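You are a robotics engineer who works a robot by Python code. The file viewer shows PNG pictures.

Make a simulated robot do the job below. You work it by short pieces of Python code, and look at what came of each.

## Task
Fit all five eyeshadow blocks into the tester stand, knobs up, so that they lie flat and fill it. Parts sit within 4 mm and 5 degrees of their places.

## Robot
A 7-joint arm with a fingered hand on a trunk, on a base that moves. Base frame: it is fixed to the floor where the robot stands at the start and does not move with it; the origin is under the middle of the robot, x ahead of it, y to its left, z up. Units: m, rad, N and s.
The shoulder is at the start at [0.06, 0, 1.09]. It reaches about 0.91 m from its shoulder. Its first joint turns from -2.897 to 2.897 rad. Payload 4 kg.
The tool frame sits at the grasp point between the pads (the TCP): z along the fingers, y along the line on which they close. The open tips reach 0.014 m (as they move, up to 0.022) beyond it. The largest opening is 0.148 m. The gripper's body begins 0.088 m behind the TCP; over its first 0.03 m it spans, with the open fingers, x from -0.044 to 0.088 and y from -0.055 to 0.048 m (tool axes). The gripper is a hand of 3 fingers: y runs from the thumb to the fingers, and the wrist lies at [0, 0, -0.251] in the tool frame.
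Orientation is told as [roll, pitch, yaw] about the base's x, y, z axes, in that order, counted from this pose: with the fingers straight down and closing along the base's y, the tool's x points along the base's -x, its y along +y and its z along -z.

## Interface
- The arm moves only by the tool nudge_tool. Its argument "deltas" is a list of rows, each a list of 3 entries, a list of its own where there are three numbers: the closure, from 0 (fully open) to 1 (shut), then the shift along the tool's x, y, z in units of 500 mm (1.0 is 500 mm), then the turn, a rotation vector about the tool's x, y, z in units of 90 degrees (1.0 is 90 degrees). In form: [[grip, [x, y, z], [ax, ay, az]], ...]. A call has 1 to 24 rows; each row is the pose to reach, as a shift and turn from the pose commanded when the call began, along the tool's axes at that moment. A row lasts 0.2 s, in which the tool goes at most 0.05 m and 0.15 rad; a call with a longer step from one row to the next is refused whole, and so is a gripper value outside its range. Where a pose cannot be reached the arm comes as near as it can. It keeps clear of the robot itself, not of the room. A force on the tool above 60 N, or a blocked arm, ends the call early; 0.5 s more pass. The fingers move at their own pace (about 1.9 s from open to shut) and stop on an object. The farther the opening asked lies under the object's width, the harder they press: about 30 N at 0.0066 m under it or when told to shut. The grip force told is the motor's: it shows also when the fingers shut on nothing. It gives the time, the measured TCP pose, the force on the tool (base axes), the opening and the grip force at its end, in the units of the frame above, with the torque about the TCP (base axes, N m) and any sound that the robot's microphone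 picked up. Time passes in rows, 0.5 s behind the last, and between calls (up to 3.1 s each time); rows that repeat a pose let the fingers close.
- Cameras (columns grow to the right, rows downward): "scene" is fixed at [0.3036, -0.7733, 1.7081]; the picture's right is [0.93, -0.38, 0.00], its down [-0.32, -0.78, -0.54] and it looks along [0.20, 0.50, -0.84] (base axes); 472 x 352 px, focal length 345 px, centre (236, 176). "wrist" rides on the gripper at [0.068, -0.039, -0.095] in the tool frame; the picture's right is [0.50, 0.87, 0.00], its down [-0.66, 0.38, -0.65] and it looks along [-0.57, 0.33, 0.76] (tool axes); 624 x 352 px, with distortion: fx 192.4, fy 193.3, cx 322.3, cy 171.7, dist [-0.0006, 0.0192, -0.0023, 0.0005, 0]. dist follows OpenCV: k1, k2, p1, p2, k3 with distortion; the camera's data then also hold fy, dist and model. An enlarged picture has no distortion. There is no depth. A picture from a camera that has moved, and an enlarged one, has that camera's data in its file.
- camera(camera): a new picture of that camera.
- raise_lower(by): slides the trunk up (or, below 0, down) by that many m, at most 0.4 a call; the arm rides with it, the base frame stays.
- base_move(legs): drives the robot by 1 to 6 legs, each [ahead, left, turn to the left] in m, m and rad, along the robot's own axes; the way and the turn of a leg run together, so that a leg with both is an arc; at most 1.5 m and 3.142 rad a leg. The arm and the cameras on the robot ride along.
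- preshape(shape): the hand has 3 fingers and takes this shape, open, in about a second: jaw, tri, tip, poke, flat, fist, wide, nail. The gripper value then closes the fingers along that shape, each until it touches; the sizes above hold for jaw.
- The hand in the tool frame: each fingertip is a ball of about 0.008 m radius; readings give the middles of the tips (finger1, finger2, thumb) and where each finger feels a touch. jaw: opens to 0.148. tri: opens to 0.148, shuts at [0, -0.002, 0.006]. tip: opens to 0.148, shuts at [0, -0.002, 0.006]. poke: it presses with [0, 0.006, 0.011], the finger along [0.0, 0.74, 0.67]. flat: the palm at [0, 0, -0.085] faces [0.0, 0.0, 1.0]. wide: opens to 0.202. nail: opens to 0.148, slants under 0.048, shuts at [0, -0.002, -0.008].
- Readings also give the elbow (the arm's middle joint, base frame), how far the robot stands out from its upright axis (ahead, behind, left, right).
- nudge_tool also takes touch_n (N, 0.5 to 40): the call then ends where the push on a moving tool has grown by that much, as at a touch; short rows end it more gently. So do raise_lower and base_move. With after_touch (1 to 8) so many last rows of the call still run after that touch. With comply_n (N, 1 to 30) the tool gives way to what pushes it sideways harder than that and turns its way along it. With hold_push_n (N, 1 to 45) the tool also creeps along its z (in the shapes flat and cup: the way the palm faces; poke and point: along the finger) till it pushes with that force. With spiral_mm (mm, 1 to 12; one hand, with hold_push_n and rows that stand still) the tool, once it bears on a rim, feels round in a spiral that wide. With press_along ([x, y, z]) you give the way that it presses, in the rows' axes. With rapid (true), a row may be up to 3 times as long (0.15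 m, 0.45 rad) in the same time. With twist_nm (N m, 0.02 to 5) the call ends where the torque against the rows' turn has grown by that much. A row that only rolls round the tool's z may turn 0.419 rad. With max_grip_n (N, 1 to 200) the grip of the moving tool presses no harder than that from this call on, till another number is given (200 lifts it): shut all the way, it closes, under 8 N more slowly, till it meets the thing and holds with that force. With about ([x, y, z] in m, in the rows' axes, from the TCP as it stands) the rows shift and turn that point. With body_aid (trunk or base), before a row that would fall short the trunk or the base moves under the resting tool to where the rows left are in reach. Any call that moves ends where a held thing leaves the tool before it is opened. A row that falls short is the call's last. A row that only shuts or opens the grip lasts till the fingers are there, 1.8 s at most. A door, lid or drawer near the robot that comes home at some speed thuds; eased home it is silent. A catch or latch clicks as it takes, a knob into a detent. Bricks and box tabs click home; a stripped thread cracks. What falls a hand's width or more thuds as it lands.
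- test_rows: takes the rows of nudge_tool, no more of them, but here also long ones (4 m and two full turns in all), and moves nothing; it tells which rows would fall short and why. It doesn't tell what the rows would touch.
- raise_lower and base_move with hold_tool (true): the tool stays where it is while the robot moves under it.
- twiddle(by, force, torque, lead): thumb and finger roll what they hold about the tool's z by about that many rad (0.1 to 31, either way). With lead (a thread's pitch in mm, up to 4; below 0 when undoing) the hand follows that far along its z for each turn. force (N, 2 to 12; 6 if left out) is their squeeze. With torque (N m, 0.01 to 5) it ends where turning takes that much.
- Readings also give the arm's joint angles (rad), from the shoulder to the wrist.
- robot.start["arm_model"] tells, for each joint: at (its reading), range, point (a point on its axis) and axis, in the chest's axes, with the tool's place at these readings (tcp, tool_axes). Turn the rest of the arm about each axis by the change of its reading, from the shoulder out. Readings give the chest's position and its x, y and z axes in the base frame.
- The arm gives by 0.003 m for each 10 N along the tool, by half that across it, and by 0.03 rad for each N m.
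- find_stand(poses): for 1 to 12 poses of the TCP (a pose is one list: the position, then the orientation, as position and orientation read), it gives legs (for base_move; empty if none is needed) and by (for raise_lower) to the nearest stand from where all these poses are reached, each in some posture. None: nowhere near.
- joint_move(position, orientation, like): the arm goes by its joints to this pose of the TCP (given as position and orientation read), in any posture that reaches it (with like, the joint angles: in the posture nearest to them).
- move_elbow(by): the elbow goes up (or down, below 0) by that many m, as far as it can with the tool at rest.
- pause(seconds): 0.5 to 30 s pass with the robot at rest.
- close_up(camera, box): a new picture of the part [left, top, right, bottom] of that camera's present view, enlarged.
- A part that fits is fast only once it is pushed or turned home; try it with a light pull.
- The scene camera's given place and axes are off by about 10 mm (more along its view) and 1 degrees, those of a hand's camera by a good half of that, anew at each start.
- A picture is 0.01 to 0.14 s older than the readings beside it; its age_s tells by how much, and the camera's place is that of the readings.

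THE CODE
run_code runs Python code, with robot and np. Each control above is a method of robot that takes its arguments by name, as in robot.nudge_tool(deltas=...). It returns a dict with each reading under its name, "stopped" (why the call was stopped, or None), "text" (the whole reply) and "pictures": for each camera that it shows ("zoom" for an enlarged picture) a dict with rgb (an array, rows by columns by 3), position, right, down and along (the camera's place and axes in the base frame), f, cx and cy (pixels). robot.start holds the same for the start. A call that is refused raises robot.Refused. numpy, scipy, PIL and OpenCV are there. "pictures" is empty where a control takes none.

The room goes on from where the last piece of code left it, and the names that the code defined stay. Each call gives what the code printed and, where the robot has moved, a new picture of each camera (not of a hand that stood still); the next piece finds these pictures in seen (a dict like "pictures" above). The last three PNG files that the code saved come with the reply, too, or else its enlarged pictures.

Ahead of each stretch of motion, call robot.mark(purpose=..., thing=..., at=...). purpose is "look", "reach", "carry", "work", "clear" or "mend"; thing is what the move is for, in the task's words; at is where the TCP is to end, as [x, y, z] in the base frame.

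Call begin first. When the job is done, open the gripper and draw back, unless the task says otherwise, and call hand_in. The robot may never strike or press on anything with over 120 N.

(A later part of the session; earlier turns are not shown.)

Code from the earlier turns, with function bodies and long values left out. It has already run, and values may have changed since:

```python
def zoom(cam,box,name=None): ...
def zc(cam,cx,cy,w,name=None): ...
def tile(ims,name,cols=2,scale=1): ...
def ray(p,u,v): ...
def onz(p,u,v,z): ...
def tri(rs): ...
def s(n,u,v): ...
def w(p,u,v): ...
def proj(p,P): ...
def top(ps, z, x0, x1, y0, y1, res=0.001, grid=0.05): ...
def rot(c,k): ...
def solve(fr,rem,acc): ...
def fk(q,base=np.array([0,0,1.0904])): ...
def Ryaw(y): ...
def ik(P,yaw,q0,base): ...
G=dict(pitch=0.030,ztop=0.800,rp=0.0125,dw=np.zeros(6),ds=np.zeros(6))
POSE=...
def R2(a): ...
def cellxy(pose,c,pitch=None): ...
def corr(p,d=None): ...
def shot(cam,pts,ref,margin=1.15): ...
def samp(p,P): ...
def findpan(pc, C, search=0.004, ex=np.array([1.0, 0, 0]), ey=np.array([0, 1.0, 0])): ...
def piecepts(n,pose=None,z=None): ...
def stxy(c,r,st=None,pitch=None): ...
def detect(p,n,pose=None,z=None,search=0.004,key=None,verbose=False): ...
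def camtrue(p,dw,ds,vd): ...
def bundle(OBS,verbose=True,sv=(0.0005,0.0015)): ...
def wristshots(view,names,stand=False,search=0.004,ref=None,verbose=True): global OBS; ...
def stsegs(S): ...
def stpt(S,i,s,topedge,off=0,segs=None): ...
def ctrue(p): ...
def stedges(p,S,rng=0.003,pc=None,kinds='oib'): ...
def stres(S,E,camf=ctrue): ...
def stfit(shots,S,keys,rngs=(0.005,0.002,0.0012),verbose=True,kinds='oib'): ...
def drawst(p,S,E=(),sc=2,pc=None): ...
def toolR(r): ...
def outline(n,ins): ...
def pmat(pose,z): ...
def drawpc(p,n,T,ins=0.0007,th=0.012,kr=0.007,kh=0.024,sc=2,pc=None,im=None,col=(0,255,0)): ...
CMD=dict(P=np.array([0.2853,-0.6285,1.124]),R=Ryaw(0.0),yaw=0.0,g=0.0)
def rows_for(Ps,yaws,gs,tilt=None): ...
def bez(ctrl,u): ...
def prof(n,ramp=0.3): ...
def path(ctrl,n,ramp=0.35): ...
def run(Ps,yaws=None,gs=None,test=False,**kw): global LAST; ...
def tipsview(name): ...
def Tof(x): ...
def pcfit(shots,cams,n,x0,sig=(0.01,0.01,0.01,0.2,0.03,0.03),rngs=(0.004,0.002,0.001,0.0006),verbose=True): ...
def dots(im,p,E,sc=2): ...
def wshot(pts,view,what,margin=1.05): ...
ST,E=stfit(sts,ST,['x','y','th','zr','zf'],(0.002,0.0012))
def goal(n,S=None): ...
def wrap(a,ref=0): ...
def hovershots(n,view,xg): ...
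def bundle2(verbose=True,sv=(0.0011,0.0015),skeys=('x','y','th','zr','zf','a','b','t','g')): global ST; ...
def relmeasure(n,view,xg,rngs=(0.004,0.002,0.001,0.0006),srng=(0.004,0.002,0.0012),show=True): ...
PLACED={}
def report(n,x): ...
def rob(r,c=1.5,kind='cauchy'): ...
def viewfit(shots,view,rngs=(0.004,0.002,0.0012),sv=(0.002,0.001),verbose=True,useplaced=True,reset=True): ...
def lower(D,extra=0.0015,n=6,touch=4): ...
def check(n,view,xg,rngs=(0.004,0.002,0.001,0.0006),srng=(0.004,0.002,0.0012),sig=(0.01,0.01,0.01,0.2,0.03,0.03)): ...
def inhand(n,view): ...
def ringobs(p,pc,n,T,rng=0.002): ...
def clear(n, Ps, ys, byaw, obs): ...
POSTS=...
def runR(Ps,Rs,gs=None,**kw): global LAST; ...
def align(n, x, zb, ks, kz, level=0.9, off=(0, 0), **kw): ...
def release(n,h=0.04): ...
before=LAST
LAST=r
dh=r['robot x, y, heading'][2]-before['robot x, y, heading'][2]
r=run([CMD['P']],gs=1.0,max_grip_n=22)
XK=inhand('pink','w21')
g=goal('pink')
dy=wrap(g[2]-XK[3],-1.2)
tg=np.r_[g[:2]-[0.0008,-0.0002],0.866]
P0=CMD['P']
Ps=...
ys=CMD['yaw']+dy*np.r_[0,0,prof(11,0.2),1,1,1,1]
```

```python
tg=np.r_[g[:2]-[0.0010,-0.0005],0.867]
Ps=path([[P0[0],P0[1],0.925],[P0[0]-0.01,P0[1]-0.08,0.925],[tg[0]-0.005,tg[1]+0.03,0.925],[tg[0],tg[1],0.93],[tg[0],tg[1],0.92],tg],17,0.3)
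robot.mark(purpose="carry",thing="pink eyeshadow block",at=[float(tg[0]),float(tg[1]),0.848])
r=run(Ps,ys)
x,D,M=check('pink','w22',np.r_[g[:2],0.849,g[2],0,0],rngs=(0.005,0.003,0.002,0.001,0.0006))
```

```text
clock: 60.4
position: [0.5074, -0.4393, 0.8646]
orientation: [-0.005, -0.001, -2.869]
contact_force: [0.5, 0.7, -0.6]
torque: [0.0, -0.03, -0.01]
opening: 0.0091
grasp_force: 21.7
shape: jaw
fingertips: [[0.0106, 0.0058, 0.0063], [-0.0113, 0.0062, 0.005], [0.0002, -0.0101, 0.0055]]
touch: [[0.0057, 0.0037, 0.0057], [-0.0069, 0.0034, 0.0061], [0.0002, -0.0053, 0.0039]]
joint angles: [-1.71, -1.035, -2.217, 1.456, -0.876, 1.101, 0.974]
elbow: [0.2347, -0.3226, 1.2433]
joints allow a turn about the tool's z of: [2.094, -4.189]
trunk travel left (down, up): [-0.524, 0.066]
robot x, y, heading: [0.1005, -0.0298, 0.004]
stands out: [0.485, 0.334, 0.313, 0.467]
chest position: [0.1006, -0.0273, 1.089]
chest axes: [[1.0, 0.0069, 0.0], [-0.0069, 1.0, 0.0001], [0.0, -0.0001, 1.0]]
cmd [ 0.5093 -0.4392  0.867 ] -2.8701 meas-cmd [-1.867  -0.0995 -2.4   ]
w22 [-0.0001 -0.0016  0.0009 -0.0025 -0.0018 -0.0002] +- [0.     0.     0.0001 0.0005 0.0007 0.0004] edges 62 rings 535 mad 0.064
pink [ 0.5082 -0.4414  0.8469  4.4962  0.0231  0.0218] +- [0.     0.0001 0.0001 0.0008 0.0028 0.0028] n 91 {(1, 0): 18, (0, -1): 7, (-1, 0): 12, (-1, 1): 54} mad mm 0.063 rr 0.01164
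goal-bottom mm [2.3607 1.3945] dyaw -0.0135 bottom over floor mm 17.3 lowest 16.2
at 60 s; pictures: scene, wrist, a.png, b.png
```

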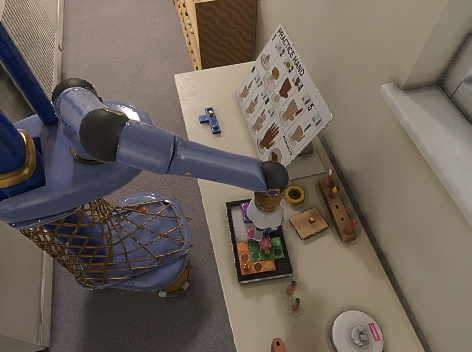

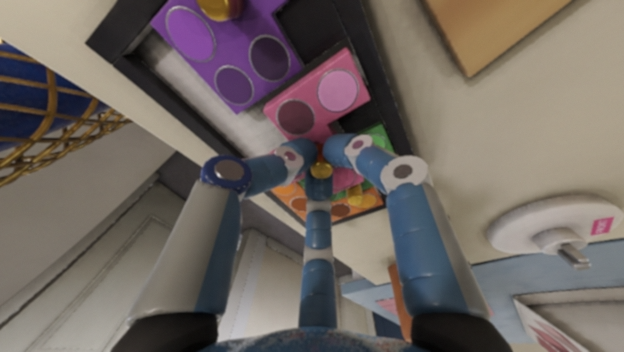

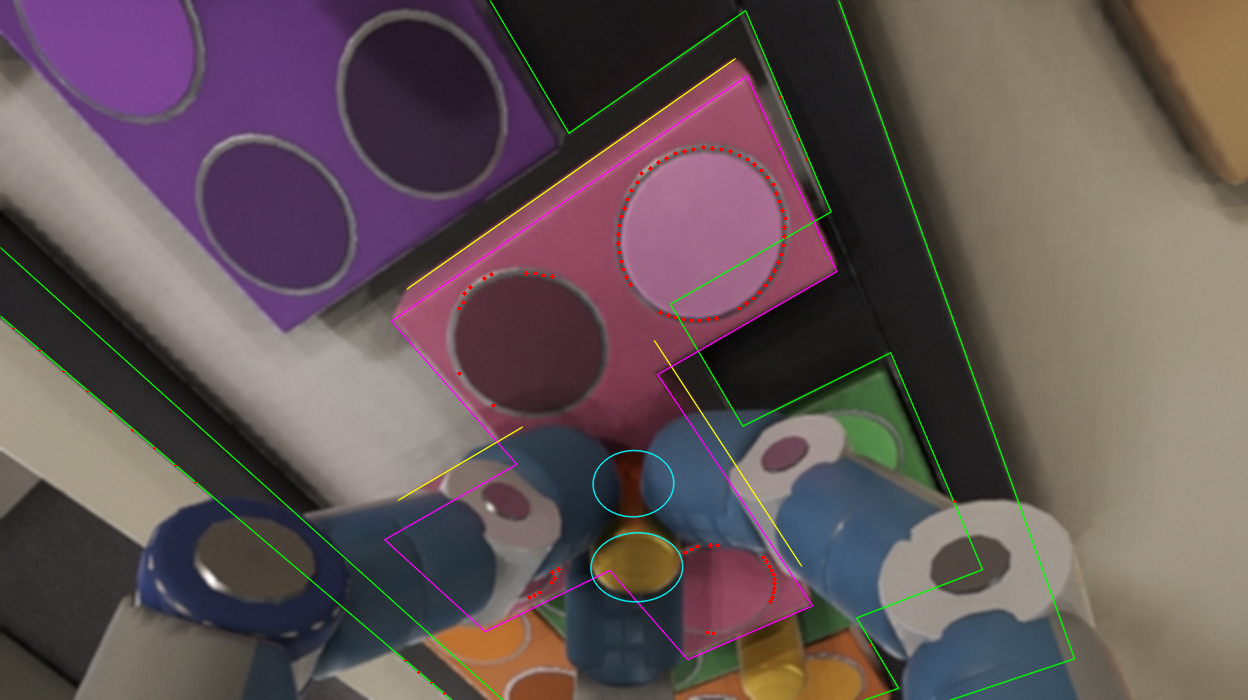

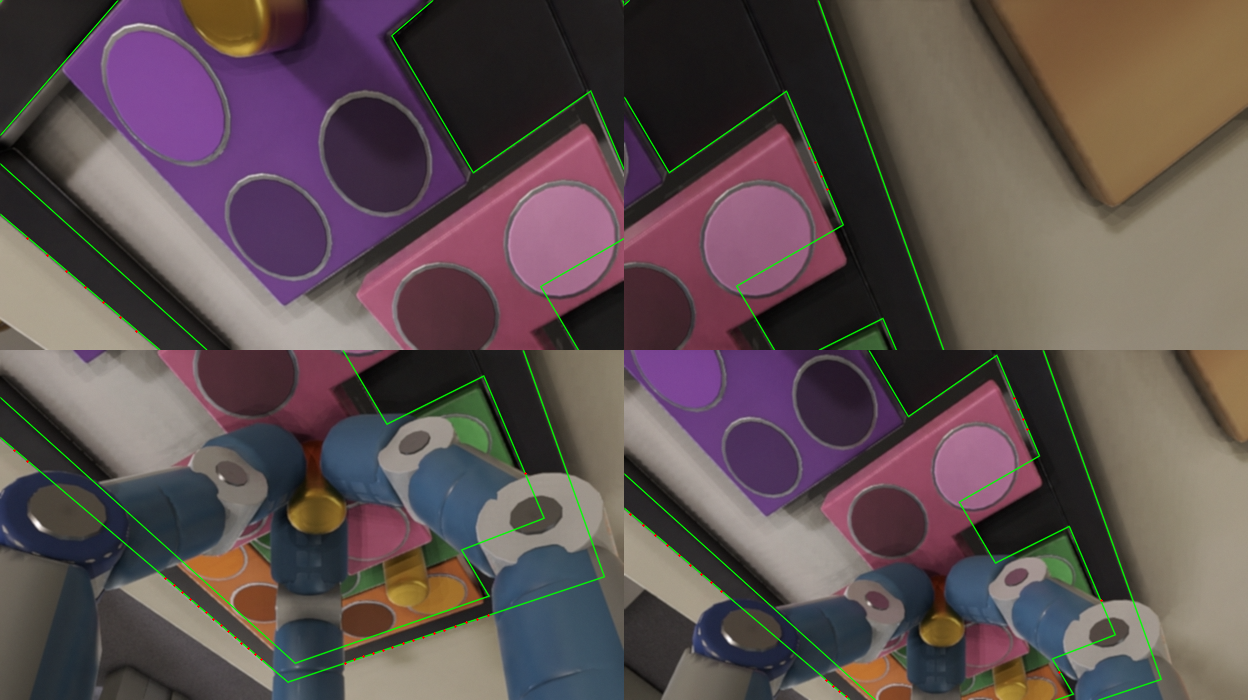

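```python
r,xg=align('pink',x,0.0145,[.45,.9,1],[.2,.65,1],level=0.6,off=(-0.0003,0.0001))
x,D,M=check('pink','w23',xg,rngs=(0.003,0.002,0.001,0.0006))
```

```text
clock: 61.1
position: [0.5077, -0.4383, 0.8638]
orientation: [0.013, 0.012, -2.888]
contact_force: [-0.4, -0.1, -1.4]
torque: [0.02, 0.0, 0.02]
opening: 0.0091
grasp_force: 21.7
shape: jaw
fingertips: [[0.0106, 0.0058, 0.0063], [-0.0113, 0.0062, 0.005], [0.0002, -0.0101, 0.0055]]
touch: [[0.0064, 0.0043, 0.0062], [-0.0058, 0.0052, 0.0058], [0.0003, -0.005, 0.0049]]
joint angles: [-1.702, -1.021, -2.218, 1.491, -0.885, 1.063, 1.009]
elbow: [0.2293, -0.3184, 1.2447]
joints allow a turn about the tool's z of: [2.094, -4.189]
trunk travel left (down, up): [-0.524, 0.066]
robot x, y, heading: [0.1005, -0.0298, 0.004]
stands out: [0.484, 0.334, 0.312, 0.463]
chest position: [0.1005, -0.0274, 1.089]
chest axes: [[1.0, 0.0069, 0.0001], [-0.0069, 1.0, 0.0002], [-0.0001, -0.0002, 1.0]]
cmd [ 0.5109 -0.4373  0.8642] -2.8835
w23 [-0.0013  0.0001  0.0001 -0.0021 -0.0007  0.0001] +- [0.     0.     0.0001 0.0005 0.0007 0.0004] edges 60 rings 543 mad 0.058
pink [ 0.5088 -0.4397  0.8458  4.4873  0.0147  0.007 ] +- [0.     0.0001 0.0001 0.0009 0.0029 0.0026] n 96 {(1, 0): 19, (0, -1): 10, (-1, 0): 9, (-1, 1): 58} mad mm 0.064 rr 0.01164
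goal-bottom mm [ 1.5129 -0.1446] dyaw -0.0045 bottom over floor mm 16.2 lowest 15.5
at 61 s; pictures: scene, wrist, a.png, b.png
```

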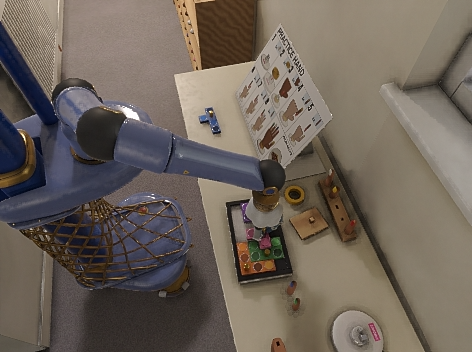

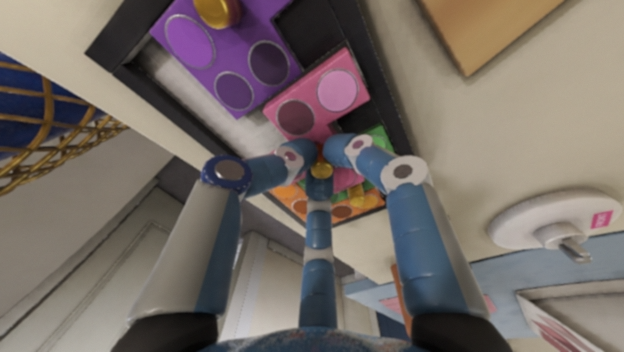

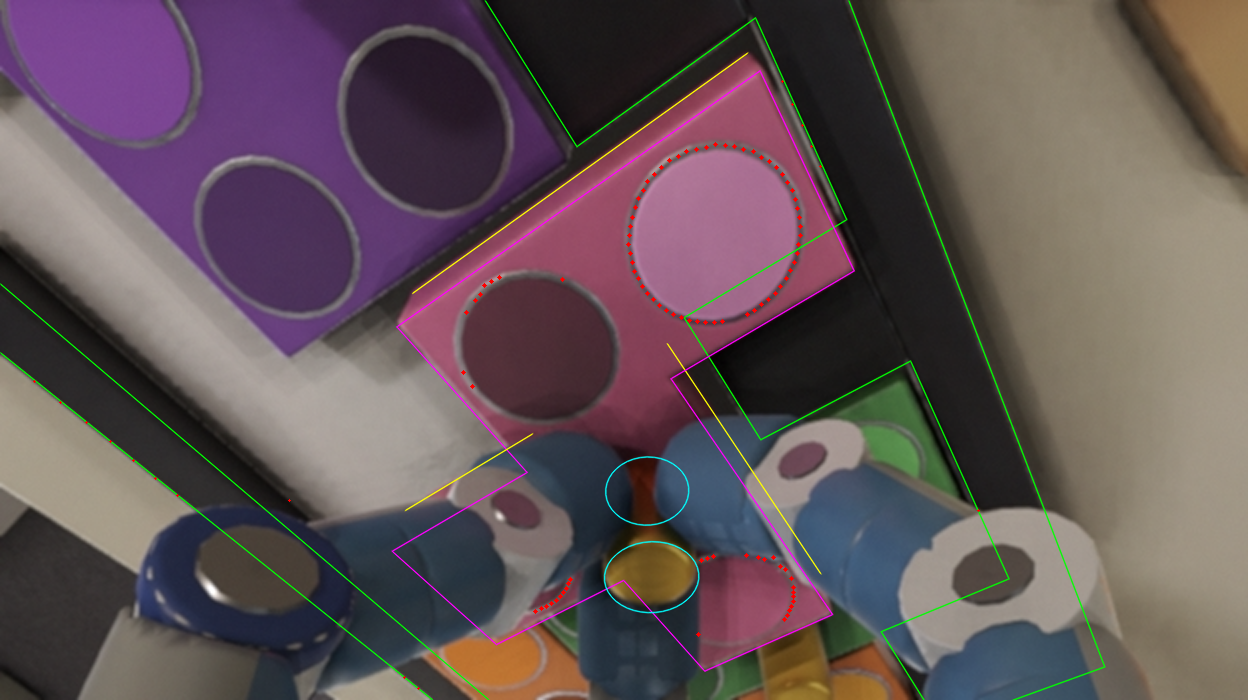

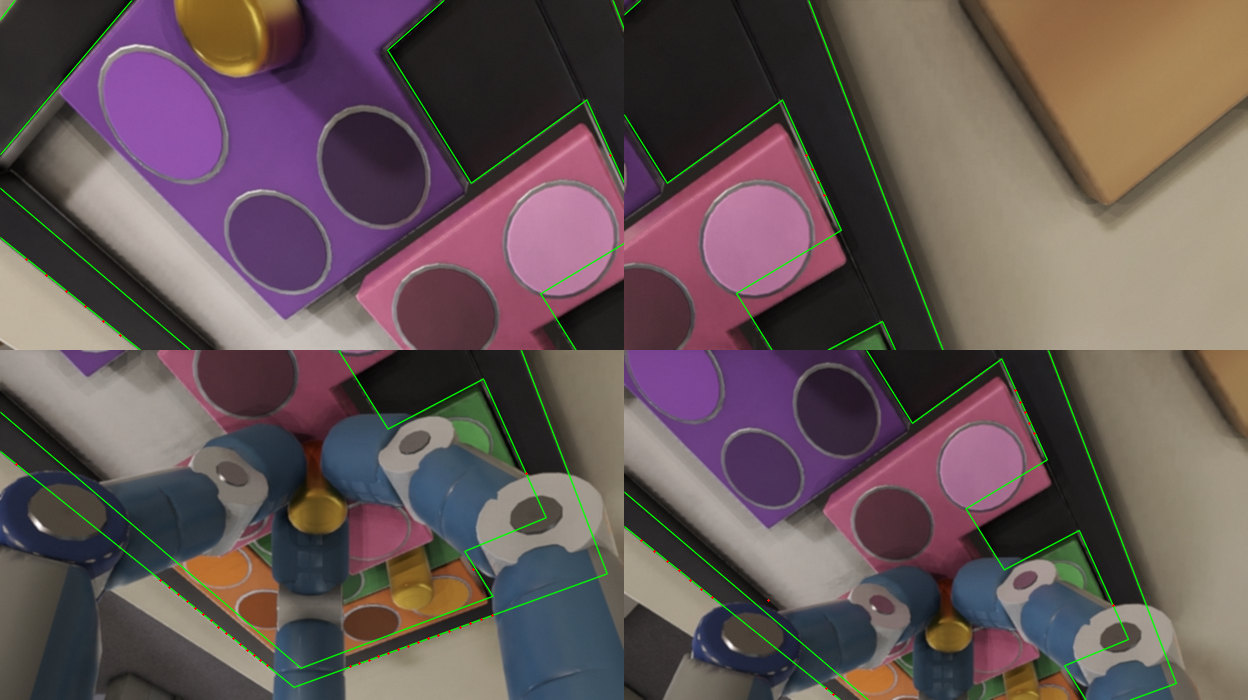

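```python
r,xg=align('pink',x,-0.002,[.9,1,1,1,1,1,1,1],[.06,.16,.3,.45,.6,.75,.88,1],level=0,off=(-0.0008,0.0001),touch_n=4)
xg[2]=x[2]+r['position'][2]-0.8638
x,D,M=check('pink','w24',xg)
```

```text
clock: 63.4
position: [0.5101, -0.4375, 0.8472]
orientation: [0.015, 0.012, -2.887]
contact_force: [-1.4, -0.7, 0.8]
torque: [0.02, 0.02, 0.03]
opening: 0.0093
grasp_force: 21.8
shape: jaw
fingertips: [[0.0106, 0.0058, 0.0063], [-0.0109, 0.0058, 0.0055], [0.0002, -0.0101, 0.0055]]
touch: [[0.0054, 0.0048, 0.0065], [-0.0055, 0.0051, 0.0063], [-0.0001, -0.0048, 0.0044]]
joint angles: [-1.714, -1.049, -2.238, 1.491, -0.906, 1.037, 1.021]
elbow: [0.2342, -0.322, 1.2358]
joints allow a turn about the tool's z of: [2.094, -4.189]
trunk travel left (down, up): [-0.525, 0.065]
robot x, y, heading: [0.1005, -0.0298, 0.004]
stands out: [0.486, 0.334, 0.313, 0.463]
chest position: [0.1005, -0.0272, 1.0889]
chest axes: [[1.0, 0.0069, 0.0001], [-0.0069, 1.0, 0.0], [-0.0001, 0.0, 1.0]]
stopped in row 8: the force on the tool changed by as much as was asked; the commanded pose now lies on the row's line, as far along as the tool got
cmd [ 0.5116 -0.4373  0.8472] -2.888
w24 [-0.0012 -0.0006 -0.0001  0.0001 -0.0013 -0.0019] +- [0.0001 0.     0.0001 0.0006 0.0008 0.0005] edges 27 rings 593 mad 0.178
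pink [ 0.5104 -0.4396  0.829   4.4807  0.0003  0.0012] +- [0.     0.0001 0.0001 0.0007 0.0022 0.0024] n 106 {(1, 0): 28, (0, -1): 8, (-1, 0): 12, (-1, 1): 58} mad mm 0.063 rr 0.01166
goal-bottom mm [-0.1213 -0.1068] dyaw 0.0021 bottom over floor mm -0.6 lowest -0.7
at 63 s; pictures: scene, wrist, a.png, b.png
```

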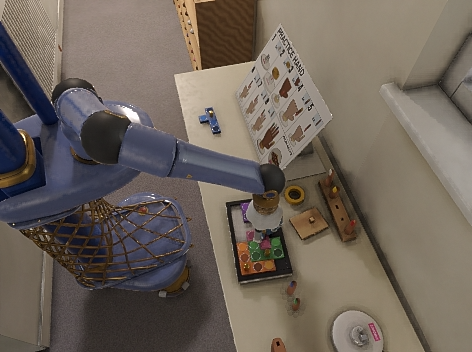

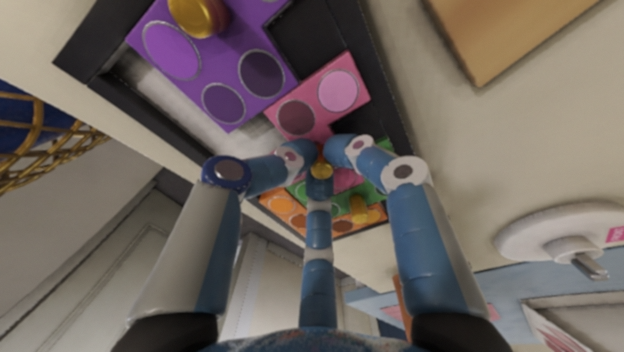

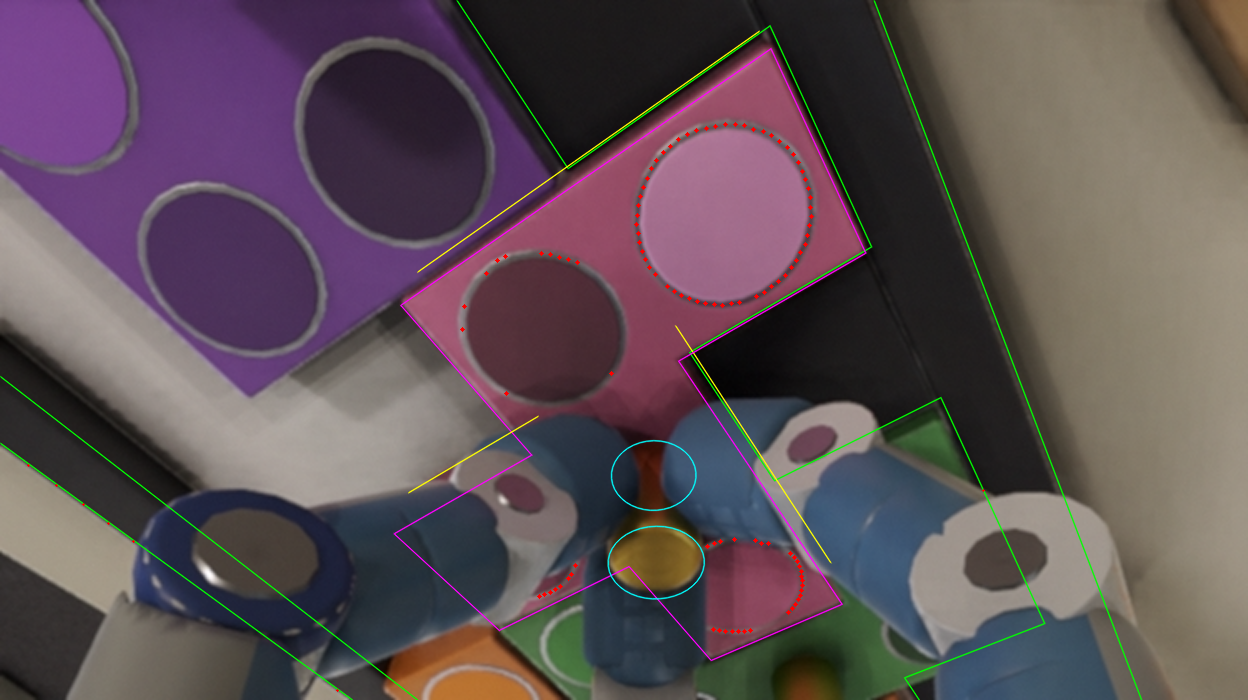

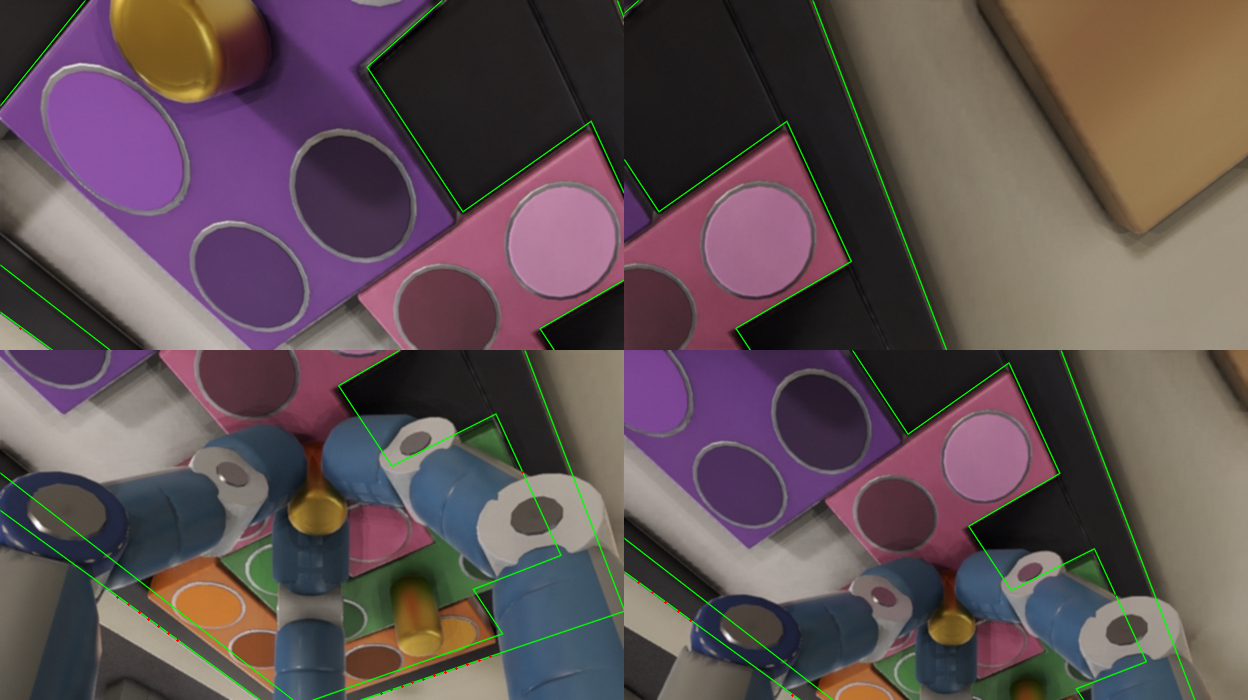

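```python
r=release('pink')
xp,D,M=check('pink','w25',np.r_[x[:4],0,0])
PLACED['pink']=np.r_[xp[:2],G['ztop']+ST['zf']+0.012,xp[3],0,0]
tg=np.r_[np.array(POSE['blue'][:2])+[0.0007,0.0],0.8312];P0=CMD['P']
Ps=path([[P0[0]-0.01,P0[1]+0.06,0.93],[tg[0]-0.03,tg[1]-0.08,0.925],[tg[0],tg[1],0.915],[tg[0],tg[1],0.895],tg],18,0.33)
print(Ps);run(Ps,test=True)
```

```text
clock: 65.9
position: [0.5091, -0.4375, 0.8869]
orientation: [-0.002, 0.008, -2.888]
contact_force: [-0.3, 0.3, 0.4]
torque: [-0.02, 0.02, -0.02]
opening: 0.0356
grasp_force: 0.0
shape: jaw
fingertips: [[0.0215, 0.0132, 0.0056], [-0.0222, 0.013, 0.0062], [0.0004, -0.0257, 0.0057]]
joint angles: [-1.698, -0.998, -2.189, 1.461, -0.853, 1.127, 0.986]
elbow: [0.2284, -0.3142, 1.253]
joints allow a turn about the tool's z of: [2.094, -4.189]
trunk travel left (down, up): [-0.525, 0.065]
robot x, y, heading: [0.1005, -0.0298, 0.004]
stands out: [0.487, 0.334, 0.313, 0.467]
chest position: [0.1006, -0.0273, 1.0889]
chest axes: [[1.0, 0.0069, -0.0001], [-0.0069, 1.0, 0.0001], [0.0001, -0.0001, 1.0]]
cmd [ 0.5116 -0.4373  0.8872] -2.888
w25 [-0.0011  0.0004  0.     -0.0009 -0.002  -0.0011] +- [0.0001 0.0001 0.0001 0.0005 0.0007 0.0004] edges 74 rings 657 mad 0.11
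pink [ 0.5103 -0.4398  0.8283  4.4802 -0.0079  0.0012] +- [0.     0.0001 0.0001 0.0007 0.0026 0.0039] n 111 {(1, 0): 33, (0, -1): 21, (-1, 0): 4, (-1, 1): 53} mad mm 0.061 rr 0.01166
goal-bottom mm [-0.0426  0.1557] dyaw 0.0025 bottom over floor mm -1.3 lowest -1.7
[[ 0.5112 -0.4341  0.8892]
 [ 0.5101 -0.424   0.894 ]
 [ 0.5089 -0.406   0.8995]
 [ 0.508  -0.3802  0.9049]
 [ 0.5075 -0.3467  0.9097]
 [ 0.5076 -0.3054  0.9137]
 [ 0.5084 -0.2608  0.9164]
 [ 0.5099 -0.2161  0.918 ]
 [ 0.5119 -0.1714  0.9184]
 [ 0.5146 -0.1267  0.9177]
 [ 0.5181 -0.0822  0.9156]
 [ 0.5224 -0.0379  0.9112]
 [ 0.5274  0.0024  0.9031]
 [ 0.5323  0.032   0.888 ]
 [ 0.5349  0.0437  0.865 ]
 [ 0.5354  0.0453  0.8463]
 [ 0.5354  0.0454  0.835 ]
 [ 0.5354  0.0454  0.8312]]
every row is in reach
fingertips at the last pose, as now bent (base frame): [[0.558, 0.039, 0.827], [0.516, 0.028, 0.827], [0.527, 0.071, 0.827]]
at 66 s; pictures: scene, wrist, a.png, b.png
```

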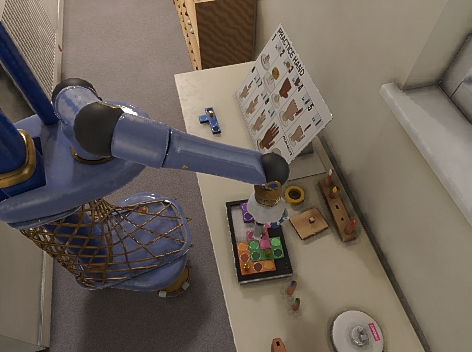

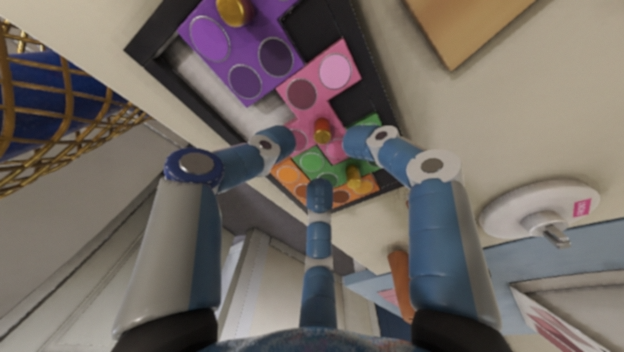

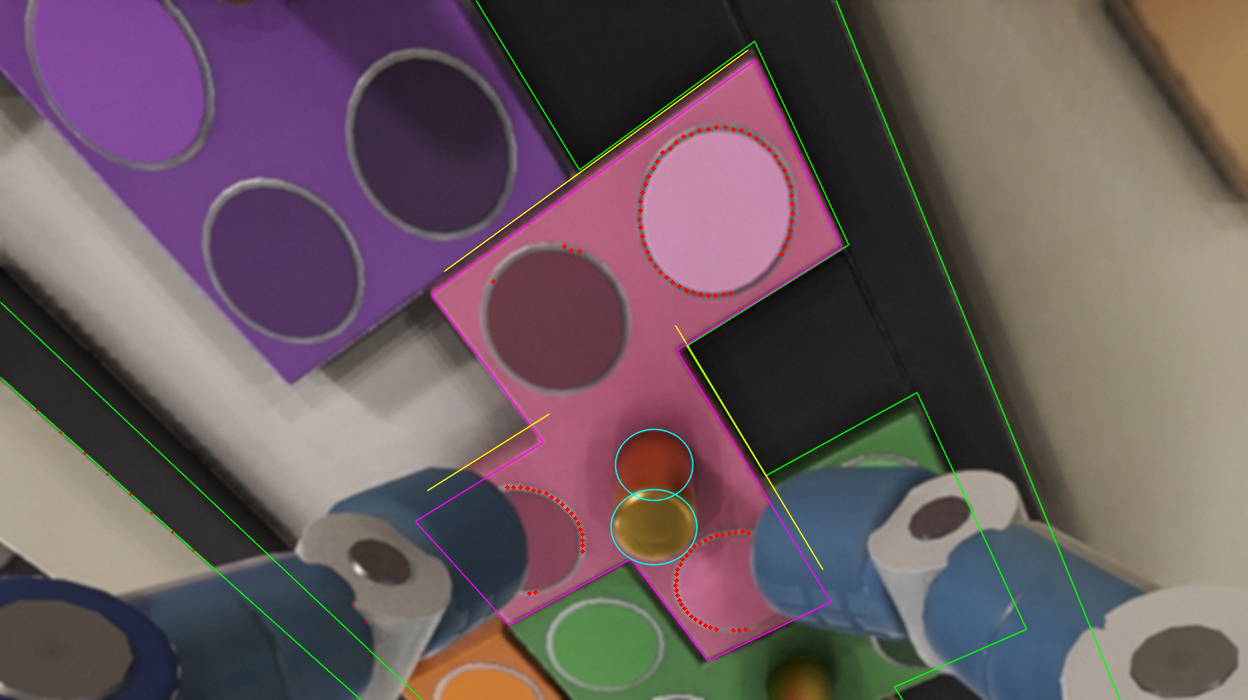

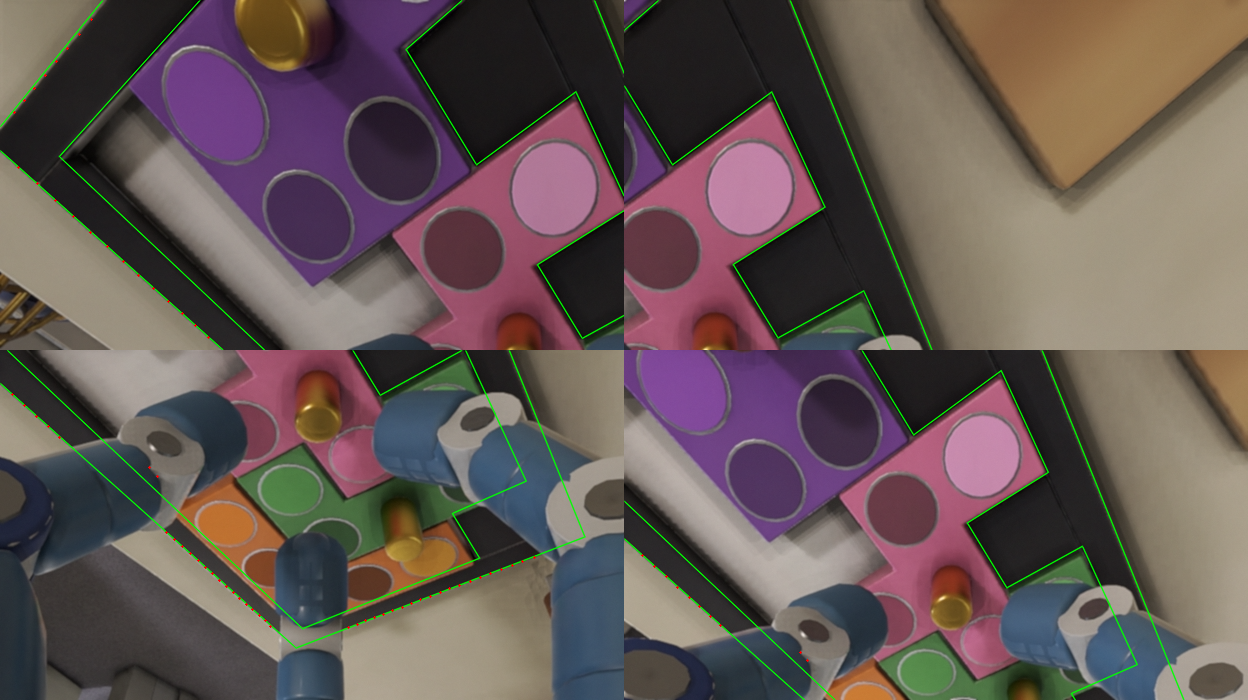

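```python
robot.mark(purpose="reach",thing="blue eyeshadow block",at=[float(v) for v in tg])
r=run(Ps)
xx=inhand('blue','w26')
```

```text
clock: 69.9
position: [0.5342, 0.0463, 0.8341]
orientation: [-0.003, 0.001, -2.888]
contact_force: [0.2, 0.6, 0.4]
torque: [-0.03, -0.01, 0.01]
opening: 0.0358
grasp_force: 0.1
shape: jaw
fingertips: [[0.0215, 0.0132, 0.0056], [-0.0222, 0.013, 0.0062], [0.0004, -0.0257, 0.0057]]
joint angles: [-2.513, -0.845, -2.145, 2.142, -1.07, 0.792, 2.405]
elbow: [0.3949, -0.1549, 1.299]
joints allow a turn about the tool's z of: [0.873, -5.585]
trunk travel left (down, up): [-0.525, 0.065]
robot x, y, heading: [0.1005, -0.0298, 0.004]
stands out: [0.517, 0.334, 0.313, 0.312]
chest position: [0.1006, -0.0271, 1.0886]
chest axes: [[1.0, 0.0069, -0.0001], [-0.0069, 1.0, -0.0001], [0.0001, 0.0001, 1.0]]
cmd [0.5354 0.0454 0.8312] -2.888 meas-cmd [-1.2205  0.9239  2.9   ]
blue [ 0.5356  0.0476  0.8106 -0.1062  0.0045  0.0024] +- [0.0001 0.     0.0001 0.0007 0.0014 0.0016] n 204 {(0, 1): 46, (-1, 0): 48, (0, -1): 60, (0, -2): 50} mad mm 0.060 rr 0.01168
moved by [0.8599 2.1819] turned -0.003947525926931095 block-cmd [  0.1599   2.1819 -20.5785]
at 70 s; pictures: scene, wrist, a.png
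```

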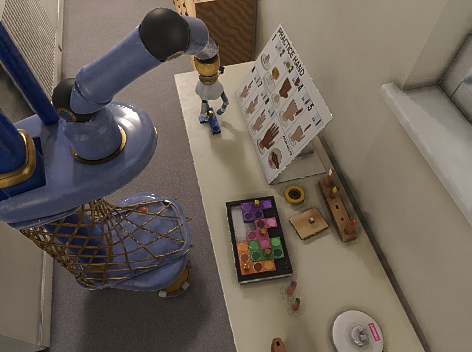

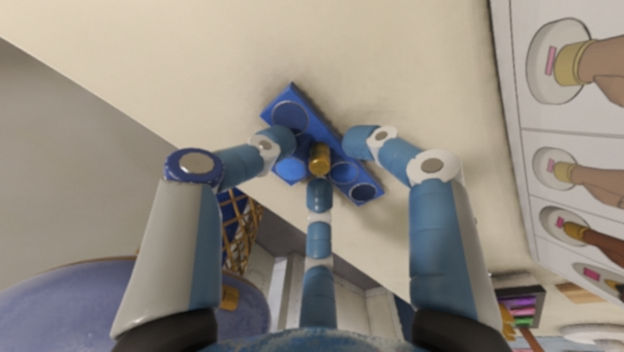

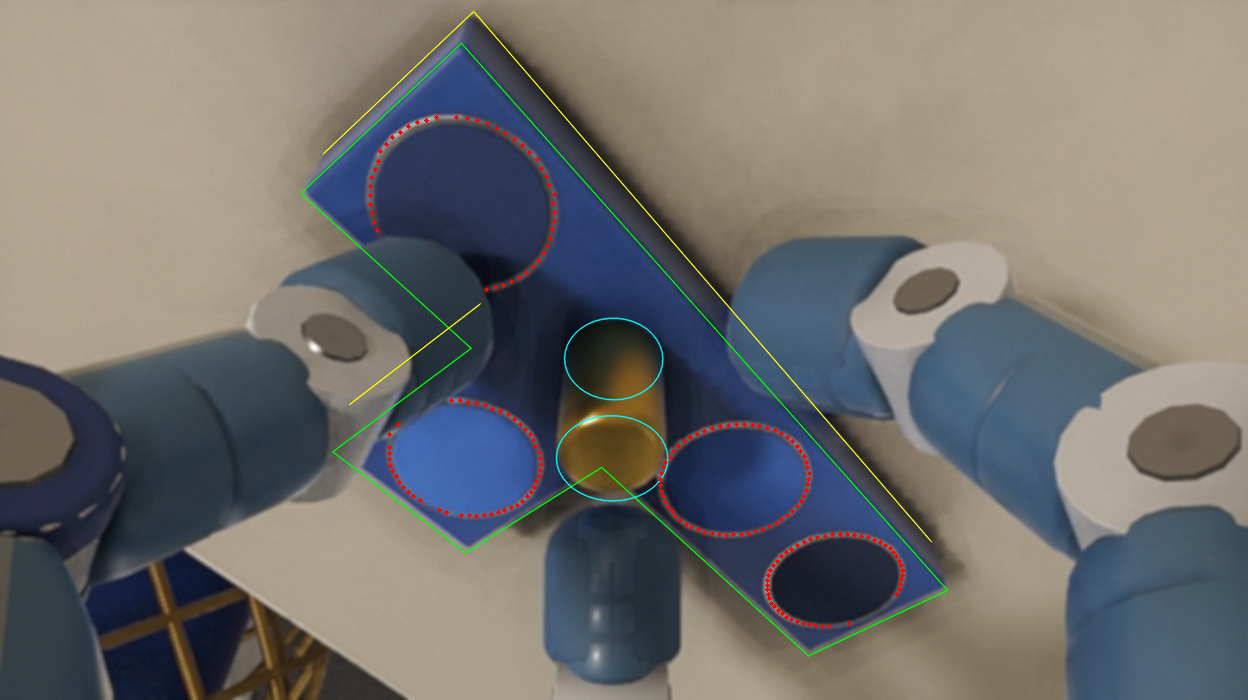

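```python
pz=robot.camera(camera='wrist')['pictures']['wrist']
rel=xx[:3]-pz['position']+CMD['R']@np.array([0.0665,-0.039,-0.0963]);print('knob base from TCP, base axes',rel*1000)
Pn=CMD['P']+[np.clip(rel[0],-.002,.002)*0.6,np.clip(rel[1],-.002,.002)*0.6,np.clip(rel[2]+0.0195,-0.002,0)]
r=run([Pn,Pn],gs=np.array([0.8,1.0]),max_grip_n=24)
XB=inhand('blue','w27')
g=goal('blue');dy=wrap(g[2]-XB[3],3.0);print(g,dy)
tg=np.r_[g[:2]-[0.0,0.0],0.870];P0=CMD['P']
Ps=path([[P0[0],P0[1],0.93],[P0[0]-0.06,P0[1]-0.08,0.93],[tg[0]+0.005,tg[1]+0.06,0.93],[tg[0],tg[1],0.93],[tg[0],tg[1],0.925],tg],24,0.25)
ys=CMD['yaw']+dy*np.r_[0,np.linspace(0,1,22)[1:],1,1]
print(np.c_[Ps,ys],np.abs(np.diff(ys)).max())
POSTS['kknob']=(*PLACED['pink'][:2],0.852)
clear('blue',Ps,ys,XB[3],POSTS);run(Ps,ys,test=True)
```

```text
knob base from TCP, base axes [ -1.3293  -0.4072 -21.1785]
clock: 71.6
position: [0.534, 0.0447, 0.8325]
orientation: [-0.005, 0.001, -2.888]
contact_force: [0.1, -0.2, 0.7]
torque: [0.03, -0.01, 0.01]
opening: 0.0119
grasp_force: 23.5
shape: jaw
fingertips: [[0.0097, 0.0059, 0.005], [-0.011, 0.0064, 0.0051], [-0.001, -0.0116, 0.0048]]
touch: [[0.0051, 0.0034, 0.0049], [-0.0062, 0.0036, 0.0054], [-0.0007, -0.0072, 0.0054]]
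joint angles: [-2.513, -0.843, -2.147, 2.145, -1.073, 0.789, 2.407]
elbow: [0.3959, -0.155, 1.2995]
joints allow a turn about the tool's z of: [0.873, -5.585]
trunk travel left (down, up): [-0.525, 0.065]
robot x, y, heading: [0.1005, -0.0298, 0.004]
stands out: [0.516, 0.334, 0.313, 0.312]
chest position: [0.1007, -0.0272, 1.0885]
chest axes: [[1.0, 0.0069, -0.0001], [-0.0069, 1.0, 0.0], [0.0001, 0.0, 1.0]]
cmd [0.5346 0.0451 0.8295] -2.888 meas-cmd [-0.6229 -0.4318  2.9785]
blue [ 0.5361  0.0455  0.8134 -0.1021  0.0186  0.0137] +- [0.0001 0.0001 0.0002 0.0011 0.0021 0.0023] n 143 {(0, 1): 54, (-1, 0): 17, (0, -1): 23, (0, -2): 49} mad mm 0.071 rr 0.01166
moved by [1.3458 0.0961] turned 0.00016608364528979125 block-cmd [  1.4434   0.3404 -16.084 ]
[ 0.4587 -0.3968  2.9119] 3.0140699248325222
[[ 0.5346  0.0451  0.832  -2.888 ]
 [ 0.5344  0.0448  0.8394 -2.7445]
 [ 0.5333  0.043   0.8515 -2.601 ]
 [ 0.5303  0.0373  0.8674 -2.4574]
 [ 0.5247  0.0239  0.884  -2.3139]
 [ 0.5172  0.0019  0.8977 -2.1704]
 [ 0.5097 -0.025   0.9072 -2.0269]
 [ 0.5029 -0.053   0.9135 -1.8833]
 [ 0.4969 -0.0816  0.9179 -1.7398]
 [ 0.4915 -0.1105  0.9211 -1.5963]
 [ 0.4866 -0.1395  0.9234 -1.4528]
 [ 0.4821 -0.1687  0.9251 -1.3092]
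 [ 0.4781 -0.1979  0.9262 -1.1657]
 [ 0.4744 -0.2272  0.9268 -1.0222]
 [ 0.471  -0.2566  0.927  -0.8786]
 [ 0.4679 -0.286   0.9267 -0.7351]
 [ 0.4651 -0.3153  0.9257 -0.5916]
 [ 0.4625 -0.3447  0.9234 -0.4481]
 [ 0.4605 -0.3712  0.9187 -0.3045]
 [ 0.4591 -0.3903  0.9081 -0.161 ]
 [ 0.4587 -0.3961  0.8921 -0.0175]
 [ 0.4587 -0.3968  0.8798  0.126 ]
 [ 0.4587 -0.3968  0.8725  0.126 ]
 [ 0.4587 -0.3968  0.87    0.126 ]] 0.1435271392777393
bluef (np.float64(0.161), 21); greenf (np.float64(0.196), 22); redf (np.float64(0.251), 21); gknob (np.float64(0.054), 23); pknob (np.float64(0.028), 20); oknob (np.float64(0.065), 20); kknob (np.float64(0.012), 20); 
every row is in reach
fingertips at the last pose, as now bent (base frame): [[0.446, -0.391, 0.865], [0.467, -0.389, 0.865], [0.458, -0.407, 0.865]]
at 72 s; pictures: scene, wrist, a.png
```

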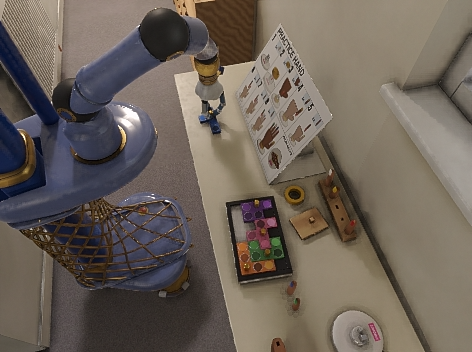

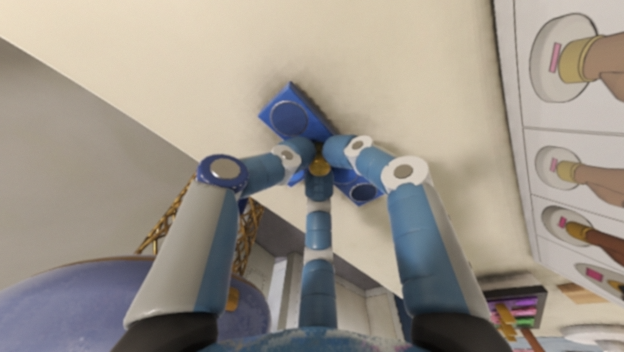

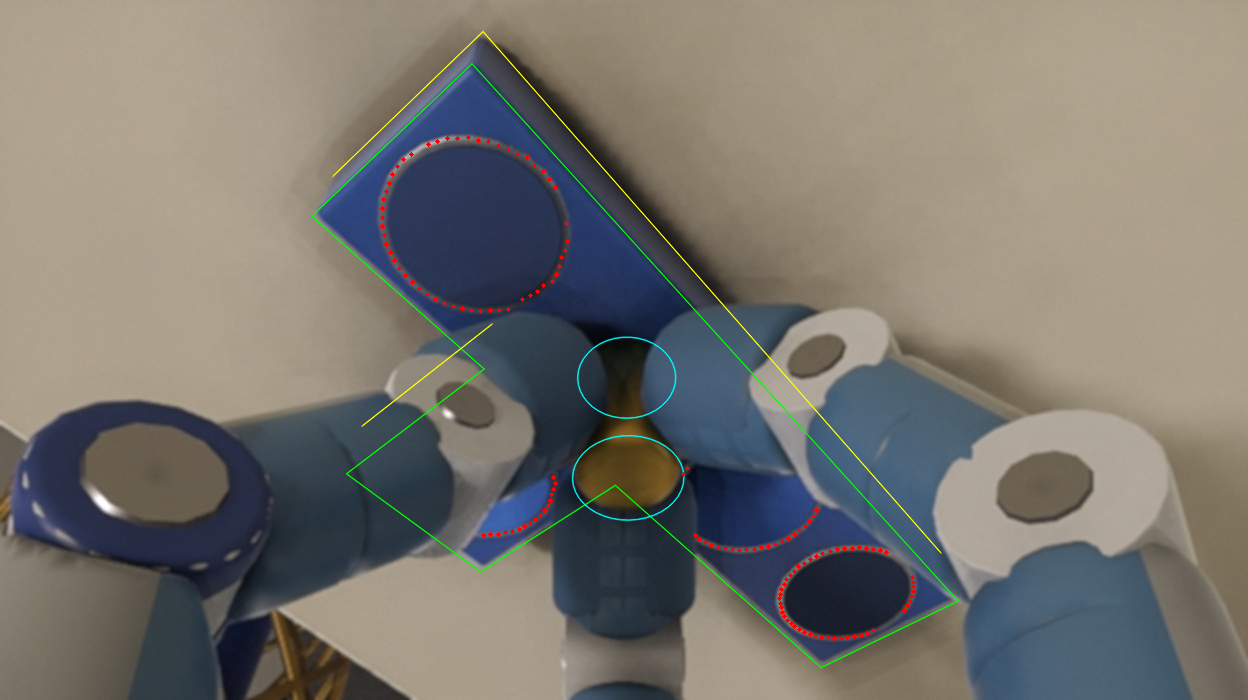

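```python
tg=np.r_[g[:2]+[0.0003,-0.0005],0.871]
Ps=path([[P0[0],P0[1],0.93],[P0[0]-0.06,P0[1]-0.08,0.93],[tg[0]+0.005,tg[1]+0.06,0.93],[tg[0],tg[1],0.93],[tg[0],tg[1],0.925],tg],24,0.25)
robot.mark(purpose="carry",thing="blue eyeshadow block",at=[float(tg[0]),float(tg[1]),0.849])
r=run(Ps,ys)
x,D,M=check('blue','w28',np.r_[g[:2],0.851,g[2],0,0],rngs=(0.005,0.003,0.002,0.001,0.0006))
```

```text
clock: 76.8
position: [0.4574, -0.395, 0.8702]
orientation: [0.009, -0.001, 0.127]
contact_force: [-0.2, 0.0, -1.3]
torque: [0.0, 0.03, -0.01]
opening: 0.0117
grasp_force: 24.3
shape: jaw
fingertips: [[0.0097, 0.0059, 0.005], [-0.0097, 0.0059, 0.0052], [0.0007, -0.0114, 0.0032]]
touch: [[0.0056, 0.0027, 0.0049], [-0.0055, 0.0035, 0.0046], [0.0002, -0.006, 0.0052]]
joint angles: [-1.403, -1.206, -1.805, 1.766, -1.236, 1.285, -1.754]
elbow: [0.1446, -0.3468, 1.2021]
joints allow a turn about the tool's z of: [5.061, -1.222]
trunk travel left (down, up): [-0.525, 0.065]
robot x, y, heading: [0.1005, -0.0298, 0.004]
stands out: [0.405, 0.334, 0.313, 0.441]
chest position: [0.1007, -0.0274, 1.0888]
chest axes: [[1.0, 0.0069, -0.0001], [-0.0069, 1.0, 0.0001], [0.0001, -0.0001, 1.0]]
cmd [ 0.459  -0.3973  0.871 ] 0.126 meas-cmd [-1.5711  2.3303 -0.8   ]
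w28 [-0.0004 -0.0005  0.      0.005  -0.001  -0.0031] +- [0.     0.     0.0001 0.0006 0.0007 0.0005] edges 87 rings 723 mad 0.099
blue [ 0.4578 -0.3951  0.8512  2.9257 -0.0133 -0.0121] +- [0.0001 0.     0.0001 0.0009 0.0019 0.0024] n 138 {(0, 1): 60, (-1, 0): 14, (0, -1): 24, (0, -2): 40} mad mm 0.053 rr 0.01166
goal-bottom mm [ 0.7555 -1.5756] dyaw -0.0138 bottom over floor mm 21.6 lowest 20.6
at 77 s; pictures: scene, wrist, a.png, b.png
```

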